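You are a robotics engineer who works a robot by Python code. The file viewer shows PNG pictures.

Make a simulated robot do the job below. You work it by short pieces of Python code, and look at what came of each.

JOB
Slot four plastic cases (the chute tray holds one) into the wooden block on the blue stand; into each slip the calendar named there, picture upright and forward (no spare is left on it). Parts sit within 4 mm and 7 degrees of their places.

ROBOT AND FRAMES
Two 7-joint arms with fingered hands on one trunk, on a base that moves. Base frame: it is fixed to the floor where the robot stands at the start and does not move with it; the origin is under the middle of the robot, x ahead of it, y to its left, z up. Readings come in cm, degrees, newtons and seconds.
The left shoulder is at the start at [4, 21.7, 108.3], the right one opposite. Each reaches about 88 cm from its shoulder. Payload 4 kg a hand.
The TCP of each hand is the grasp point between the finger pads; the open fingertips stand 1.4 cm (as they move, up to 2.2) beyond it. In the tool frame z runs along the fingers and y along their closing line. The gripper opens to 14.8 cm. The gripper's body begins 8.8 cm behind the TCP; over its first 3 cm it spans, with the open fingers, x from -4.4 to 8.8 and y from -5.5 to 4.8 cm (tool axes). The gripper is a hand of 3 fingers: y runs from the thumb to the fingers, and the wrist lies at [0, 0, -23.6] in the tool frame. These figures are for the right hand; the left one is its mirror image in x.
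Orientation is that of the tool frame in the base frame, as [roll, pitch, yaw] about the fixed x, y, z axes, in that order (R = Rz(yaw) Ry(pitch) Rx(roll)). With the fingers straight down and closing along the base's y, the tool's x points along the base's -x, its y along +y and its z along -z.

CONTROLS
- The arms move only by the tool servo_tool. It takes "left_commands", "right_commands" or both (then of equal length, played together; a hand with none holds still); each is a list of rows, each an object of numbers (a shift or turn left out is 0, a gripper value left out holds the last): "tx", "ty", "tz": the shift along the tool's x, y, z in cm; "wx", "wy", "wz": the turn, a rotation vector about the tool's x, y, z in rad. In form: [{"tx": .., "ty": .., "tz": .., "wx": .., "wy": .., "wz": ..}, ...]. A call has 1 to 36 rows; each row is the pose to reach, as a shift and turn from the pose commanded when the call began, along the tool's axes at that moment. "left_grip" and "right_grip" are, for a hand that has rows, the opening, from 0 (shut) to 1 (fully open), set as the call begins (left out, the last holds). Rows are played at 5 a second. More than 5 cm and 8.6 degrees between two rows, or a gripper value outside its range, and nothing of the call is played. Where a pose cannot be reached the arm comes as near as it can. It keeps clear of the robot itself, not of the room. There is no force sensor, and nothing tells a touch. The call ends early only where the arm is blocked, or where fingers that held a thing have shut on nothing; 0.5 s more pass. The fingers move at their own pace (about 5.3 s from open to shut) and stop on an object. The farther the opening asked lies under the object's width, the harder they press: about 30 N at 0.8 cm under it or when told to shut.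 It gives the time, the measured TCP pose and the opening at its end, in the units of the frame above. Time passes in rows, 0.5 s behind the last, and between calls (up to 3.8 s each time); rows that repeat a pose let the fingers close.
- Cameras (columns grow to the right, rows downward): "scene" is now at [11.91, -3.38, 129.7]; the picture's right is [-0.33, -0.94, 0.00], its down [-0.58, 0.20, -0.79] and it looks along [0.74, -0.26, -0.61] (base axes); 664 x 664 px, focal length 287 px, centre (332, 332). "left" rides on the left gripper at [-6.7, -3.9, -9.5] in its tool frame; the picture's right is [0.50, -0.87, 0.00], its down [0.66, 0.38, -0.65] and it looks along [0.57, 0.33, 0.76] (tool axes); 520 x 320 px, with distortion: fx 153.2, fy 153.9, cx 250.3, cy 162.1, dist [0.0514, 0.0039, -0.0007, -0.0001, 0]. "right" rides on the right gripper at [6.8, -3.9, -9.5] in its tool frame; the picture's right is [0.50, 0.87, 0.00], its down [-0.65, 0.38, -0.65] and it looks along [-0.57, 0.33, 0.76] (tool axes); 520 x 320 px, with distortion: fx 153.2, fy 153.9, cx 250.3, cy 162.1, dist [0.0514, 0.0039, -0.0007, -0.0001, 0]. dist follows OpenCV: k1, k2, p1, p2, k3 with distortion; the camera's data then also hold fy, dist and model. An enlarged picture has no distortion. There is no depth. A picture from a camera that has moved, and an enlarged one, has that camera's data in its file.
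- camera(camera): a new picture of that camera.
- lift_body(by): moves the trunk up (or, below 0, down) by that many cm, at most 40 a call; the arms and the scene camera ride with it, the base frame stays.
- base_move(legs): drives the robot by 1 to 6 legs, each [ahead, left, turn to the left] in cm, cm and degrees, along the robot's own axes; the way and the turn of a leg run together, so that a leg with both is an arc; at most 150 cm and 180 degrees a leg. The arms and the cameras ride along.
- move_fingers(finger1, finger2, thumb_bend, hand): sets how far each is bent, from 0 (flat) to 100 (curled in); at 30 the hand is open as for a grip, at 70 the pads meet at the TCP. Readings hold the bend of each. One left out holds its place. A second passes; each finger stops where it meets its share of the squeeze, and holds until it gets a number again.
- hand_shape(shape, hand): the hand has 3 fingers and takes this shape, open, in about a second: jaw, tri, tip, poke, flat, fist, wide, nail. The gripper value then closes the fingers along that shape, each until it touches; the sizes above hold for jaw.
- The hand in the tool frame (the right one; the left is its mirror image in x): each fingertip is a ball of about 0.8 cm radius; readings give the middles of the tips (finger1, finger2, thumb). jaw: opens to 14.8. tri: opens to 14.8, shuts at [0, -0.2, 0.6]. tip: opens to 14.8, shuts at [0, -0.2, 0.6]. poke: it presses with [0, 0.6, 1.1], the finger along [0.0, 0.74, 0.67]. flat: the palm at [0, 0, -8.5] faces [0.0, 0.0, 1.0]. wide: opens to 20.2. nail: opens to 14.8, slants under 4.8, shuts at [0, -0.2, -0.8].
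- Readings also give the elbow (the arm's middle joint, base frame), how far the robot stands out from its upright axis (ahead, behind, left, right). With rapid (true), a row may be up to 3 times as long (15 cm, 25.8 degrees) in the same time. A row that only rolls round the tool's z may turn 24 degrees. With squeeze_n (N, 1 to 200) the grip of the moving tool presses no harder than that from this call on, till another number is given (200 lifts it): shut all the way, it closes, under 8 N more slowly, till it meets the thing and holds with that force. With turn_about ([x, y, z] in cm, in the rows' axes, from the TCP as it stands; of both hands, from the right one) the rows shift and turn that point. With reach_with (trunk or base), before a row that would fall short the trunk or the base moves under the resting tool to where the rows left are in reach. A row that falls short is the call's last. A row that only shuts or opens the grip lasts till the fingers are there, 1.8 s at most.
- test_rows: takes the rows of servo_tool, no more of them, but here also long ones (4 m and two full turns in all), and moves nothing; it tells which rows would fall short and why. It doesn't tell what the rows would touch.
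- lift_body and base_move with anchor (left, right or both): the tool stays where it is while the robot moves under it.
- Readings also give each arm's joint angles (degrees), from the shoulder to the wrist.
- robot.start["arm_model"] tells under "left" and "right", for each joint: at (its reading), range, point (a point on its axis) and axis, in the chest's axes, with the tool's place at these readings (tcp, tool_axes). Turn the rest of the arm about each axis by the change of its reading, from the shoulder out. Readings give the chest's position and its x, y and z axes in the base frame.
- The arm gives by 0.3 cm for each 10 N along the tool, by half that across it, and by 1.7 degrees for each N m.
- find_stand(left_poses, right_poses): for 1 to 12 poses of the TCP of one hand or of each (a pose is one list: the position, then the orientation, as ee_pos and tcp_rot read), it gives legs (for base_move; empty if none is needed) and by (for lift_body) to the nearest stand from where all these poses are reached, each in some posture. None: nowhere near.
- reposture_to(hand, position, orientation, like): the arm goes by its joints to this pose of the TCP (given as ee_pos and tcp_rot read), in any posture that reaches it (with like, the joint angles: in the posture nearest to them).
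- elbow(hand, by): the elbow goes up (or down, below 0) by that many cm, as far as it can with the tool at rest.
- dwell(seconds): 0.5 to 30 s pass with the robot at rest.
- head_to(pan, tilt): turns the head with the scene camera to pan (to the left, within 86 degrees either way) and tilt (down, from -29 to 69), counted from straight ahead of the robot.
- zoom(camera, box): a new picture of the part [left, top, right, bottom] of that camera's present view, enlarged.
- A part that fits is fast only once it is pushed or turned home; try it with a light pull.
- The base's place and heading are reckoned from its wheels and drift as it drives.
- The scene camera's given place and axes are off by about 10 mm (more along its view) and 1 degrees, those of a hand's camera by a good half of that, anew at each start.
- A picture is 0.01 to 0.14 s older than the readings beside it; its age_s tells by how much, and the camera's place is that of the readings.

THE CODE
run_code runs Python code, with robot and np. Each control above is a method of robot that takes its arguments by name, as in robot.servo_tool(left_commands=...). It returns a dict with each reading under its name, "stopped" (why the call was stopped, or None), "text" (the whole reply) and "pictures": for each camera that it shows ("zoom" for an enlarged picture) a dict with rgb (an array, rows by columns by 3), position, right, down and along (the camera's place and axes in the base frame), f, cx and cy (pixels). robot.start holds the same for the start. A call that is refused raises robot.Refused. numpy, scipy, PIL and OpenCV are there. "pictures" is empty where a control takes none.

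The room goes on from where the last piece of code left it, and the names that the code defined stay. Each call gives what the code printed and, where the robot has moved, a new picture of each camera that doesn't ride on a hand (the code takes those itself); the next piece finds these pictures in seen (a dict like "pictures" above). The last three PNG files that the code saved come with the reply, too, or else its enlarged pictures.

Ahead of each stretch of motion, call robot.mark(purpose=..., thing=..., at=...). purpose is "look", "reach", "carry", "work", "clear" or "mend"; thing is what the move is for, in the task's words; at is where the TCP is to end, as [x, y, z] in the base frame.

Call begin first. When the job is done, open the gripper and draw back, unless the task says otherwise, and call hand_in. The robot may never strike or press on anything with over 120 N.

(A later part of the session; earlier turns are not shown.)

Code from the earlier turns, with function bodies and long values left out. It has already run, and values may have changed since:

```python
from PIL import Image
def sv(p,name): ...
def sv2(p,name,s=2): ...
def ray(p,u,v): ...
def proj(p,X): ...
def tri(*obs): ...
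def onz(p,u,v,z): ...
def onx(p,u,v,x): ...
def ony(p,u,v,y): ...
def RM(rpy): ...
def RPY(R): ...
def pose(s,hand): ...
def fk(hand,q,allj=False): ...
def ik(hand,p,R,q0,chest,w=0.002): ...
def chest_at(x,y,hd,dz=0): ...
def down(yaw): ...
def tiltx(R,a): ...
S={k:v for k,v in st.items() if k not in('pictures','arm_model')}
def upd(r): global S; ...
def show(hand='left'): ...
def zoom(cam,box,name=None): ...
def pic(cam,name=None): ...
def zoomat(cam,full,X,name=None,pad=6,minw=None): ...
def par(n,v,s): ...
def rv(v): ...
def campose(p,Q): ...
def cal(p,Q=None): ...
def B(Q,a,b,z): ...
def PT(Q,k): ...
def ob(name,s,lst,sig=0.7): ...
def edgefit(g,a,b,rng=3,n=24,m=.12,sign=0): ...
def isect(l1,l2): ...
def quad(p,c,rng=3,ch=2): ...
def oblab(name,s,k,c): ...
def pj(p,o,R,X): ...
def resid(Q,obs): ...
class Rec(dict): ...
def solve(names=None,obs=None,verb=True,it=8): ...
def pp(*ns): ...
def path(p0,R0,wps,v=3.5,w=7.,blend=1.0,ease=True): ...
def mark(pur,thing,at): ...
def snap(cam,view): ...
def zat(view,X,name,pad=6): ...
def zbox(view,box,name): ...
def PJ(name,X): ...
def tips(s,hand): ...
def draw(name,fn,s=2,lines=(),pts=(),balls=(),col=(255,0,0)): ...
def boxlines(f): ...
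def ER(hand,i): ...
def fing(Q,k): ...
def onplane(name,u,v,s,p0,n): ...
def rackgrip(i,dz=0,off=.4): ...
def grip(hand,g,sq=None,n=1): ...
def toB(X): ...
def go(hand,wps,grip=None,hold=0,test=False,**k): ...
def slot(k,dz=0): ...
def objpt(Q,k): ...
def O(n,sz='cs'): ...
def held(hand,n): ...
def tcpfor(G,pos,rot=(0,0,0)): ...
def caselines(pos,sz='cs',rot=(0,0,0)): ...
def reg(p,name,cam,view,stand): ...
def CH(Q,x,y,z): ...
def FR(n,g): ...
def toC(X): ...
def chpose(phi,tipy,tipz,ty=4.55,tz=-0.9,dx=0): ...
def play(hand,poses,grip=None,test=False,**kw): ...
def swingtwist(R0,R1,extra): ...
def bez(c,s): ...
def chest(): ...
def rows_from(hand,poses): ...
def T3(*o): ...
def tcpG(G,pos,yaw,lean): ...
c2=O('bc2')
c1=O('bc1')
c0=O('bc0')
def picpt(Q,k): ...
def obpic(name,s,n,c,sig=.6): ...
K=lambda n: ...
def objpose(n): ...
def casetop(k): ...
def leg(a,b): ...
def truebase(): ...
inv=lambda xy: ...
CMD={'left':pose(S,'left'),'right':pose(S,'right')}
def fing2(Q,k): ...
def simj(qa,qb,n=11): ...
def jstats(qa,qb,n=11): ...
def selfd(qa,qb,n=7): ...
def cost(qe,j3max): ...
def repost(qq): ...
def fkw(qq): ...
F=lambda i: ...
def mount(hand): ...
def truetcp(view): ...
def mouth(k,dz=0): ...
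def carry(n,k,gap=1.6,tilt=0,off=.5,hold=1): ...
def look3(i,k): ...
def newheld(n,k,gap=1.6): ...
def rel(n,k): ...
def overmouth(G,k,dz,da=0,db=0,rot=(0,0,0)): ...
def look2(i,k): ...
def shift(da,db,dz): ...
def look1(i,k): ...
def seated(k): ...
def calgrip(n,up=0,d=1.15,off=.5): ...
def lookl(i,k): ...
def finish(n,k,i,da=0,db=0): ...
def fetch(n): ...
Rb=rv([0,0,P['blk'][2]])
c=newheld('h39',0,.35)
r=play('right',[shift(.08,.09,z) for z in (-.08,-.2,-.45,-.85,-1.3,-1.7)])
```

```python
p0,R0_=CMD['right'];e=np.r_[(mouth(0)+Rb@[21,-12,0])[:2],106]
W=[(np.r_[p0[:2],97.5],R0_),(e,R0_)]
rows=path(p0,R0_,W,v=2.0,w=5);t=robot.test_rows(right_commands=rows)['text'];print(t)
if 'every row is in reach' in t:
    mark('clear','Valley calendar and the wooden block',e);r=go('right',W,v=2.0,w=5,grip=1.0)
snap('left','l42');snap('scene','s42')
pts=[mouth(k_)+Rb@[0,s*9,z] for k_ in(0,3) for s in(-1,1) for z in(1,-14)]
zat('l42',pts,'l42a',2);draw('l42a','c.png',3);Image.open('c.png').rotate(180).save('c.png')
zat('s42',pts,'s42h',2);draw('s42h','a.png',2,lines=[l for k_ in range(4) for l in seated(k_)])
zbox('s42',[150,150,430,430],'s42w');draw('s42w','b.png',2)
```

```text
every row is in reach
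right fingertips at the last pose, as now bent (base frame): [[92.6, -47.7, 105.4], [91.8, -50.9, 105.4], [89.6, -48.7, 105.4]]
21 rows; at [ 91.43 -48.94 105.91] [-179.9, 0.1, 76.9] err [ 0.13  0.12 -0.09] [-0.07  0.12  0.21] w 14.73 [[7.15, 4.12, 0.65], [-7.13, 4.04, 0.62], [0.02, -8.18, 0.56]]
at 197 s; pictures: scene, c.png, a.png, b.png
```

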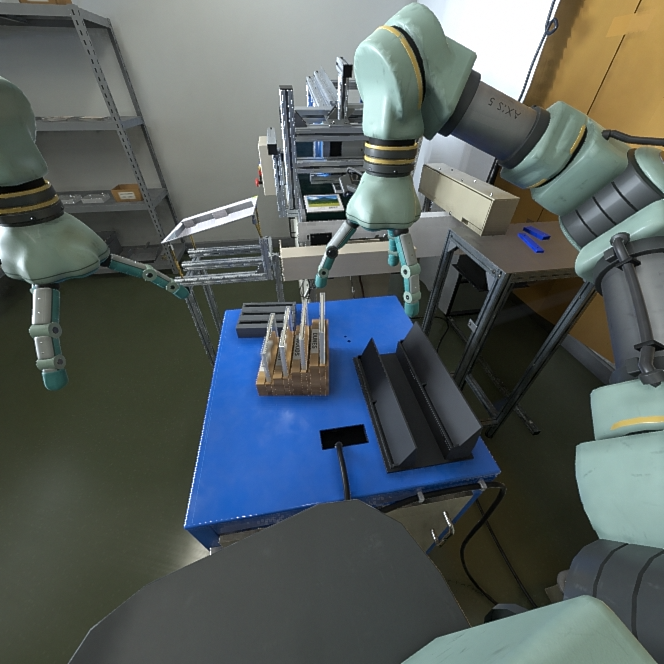

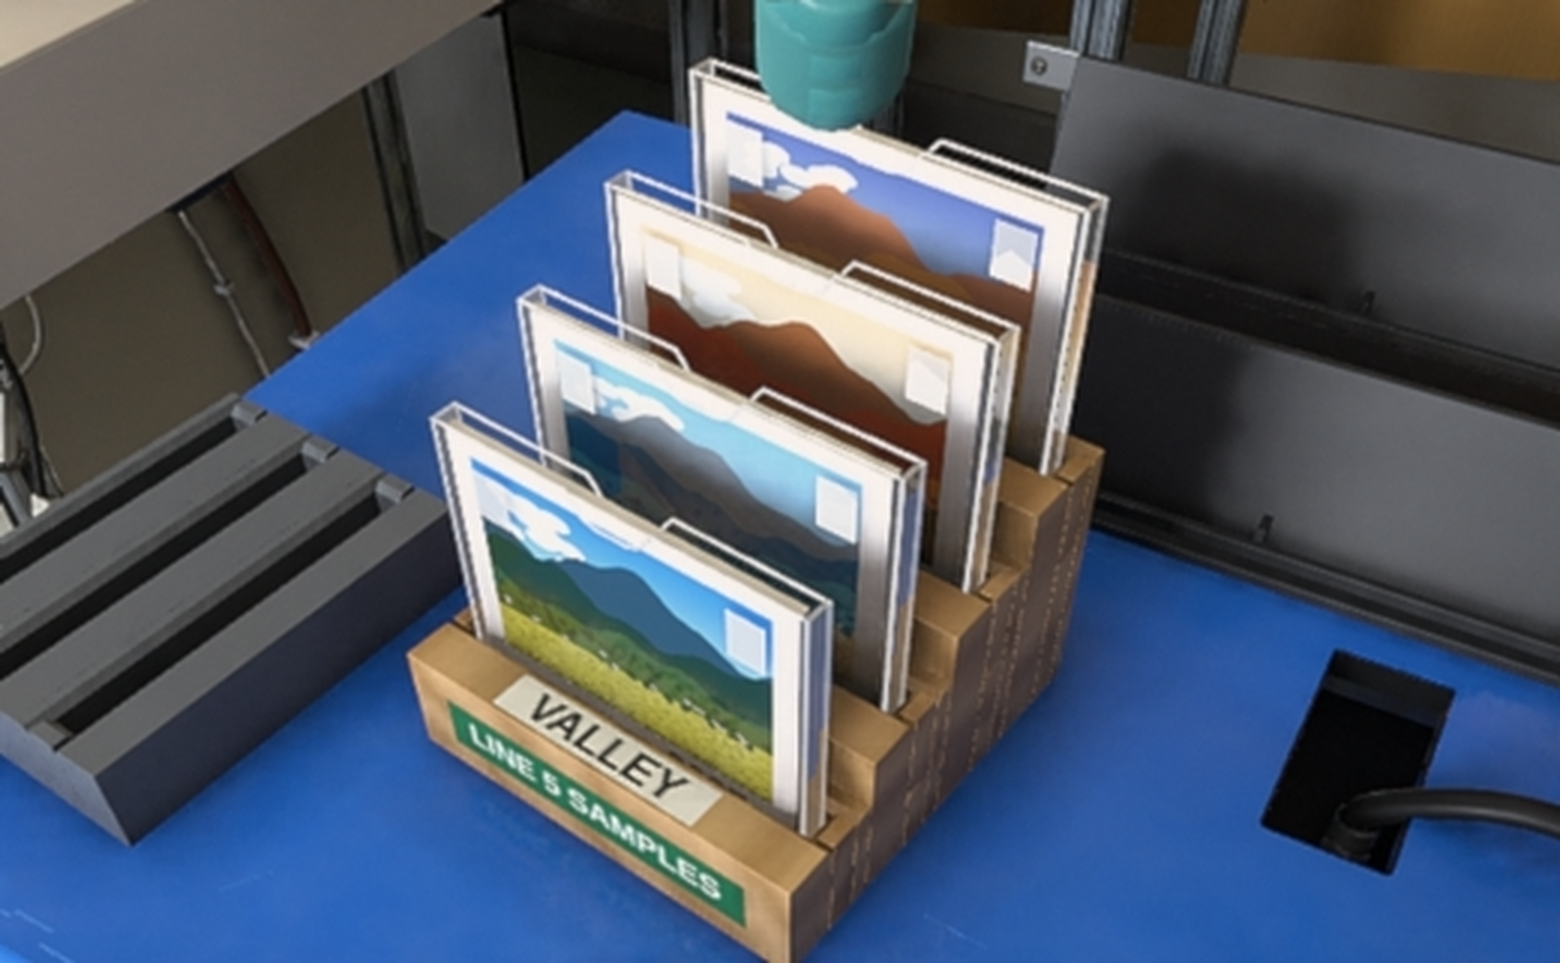

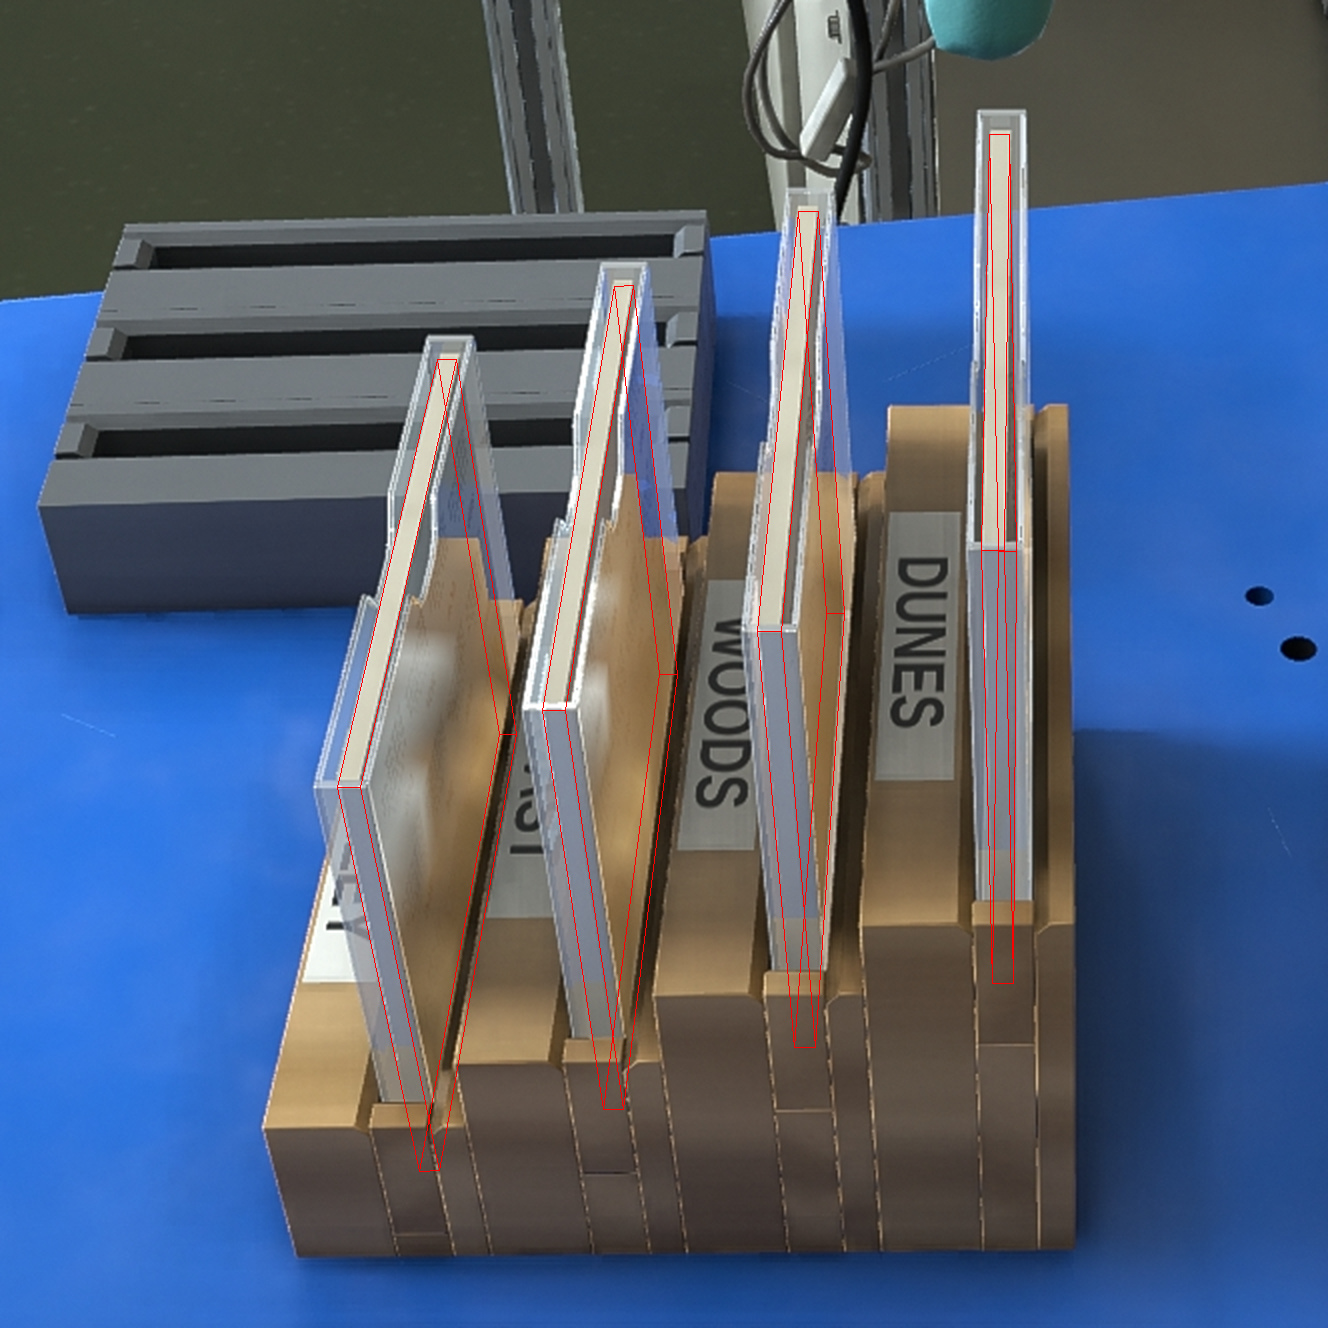

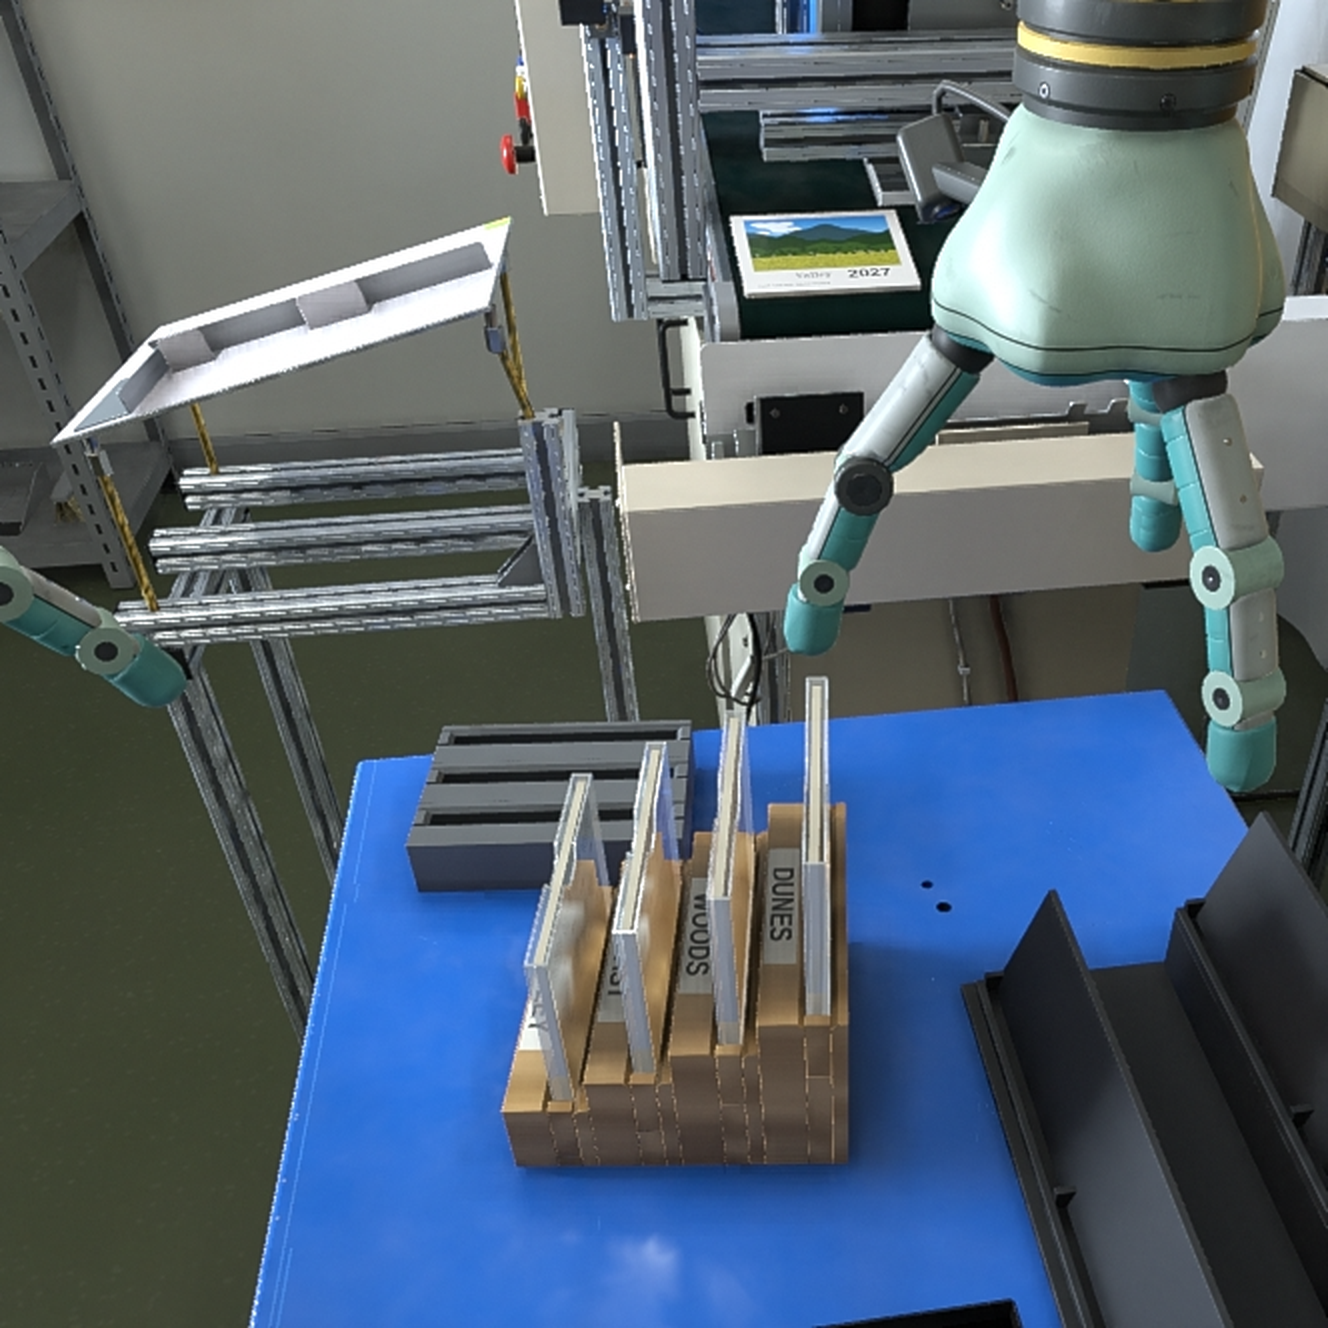

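Request:
hand_in()

```text
Handed in.
```

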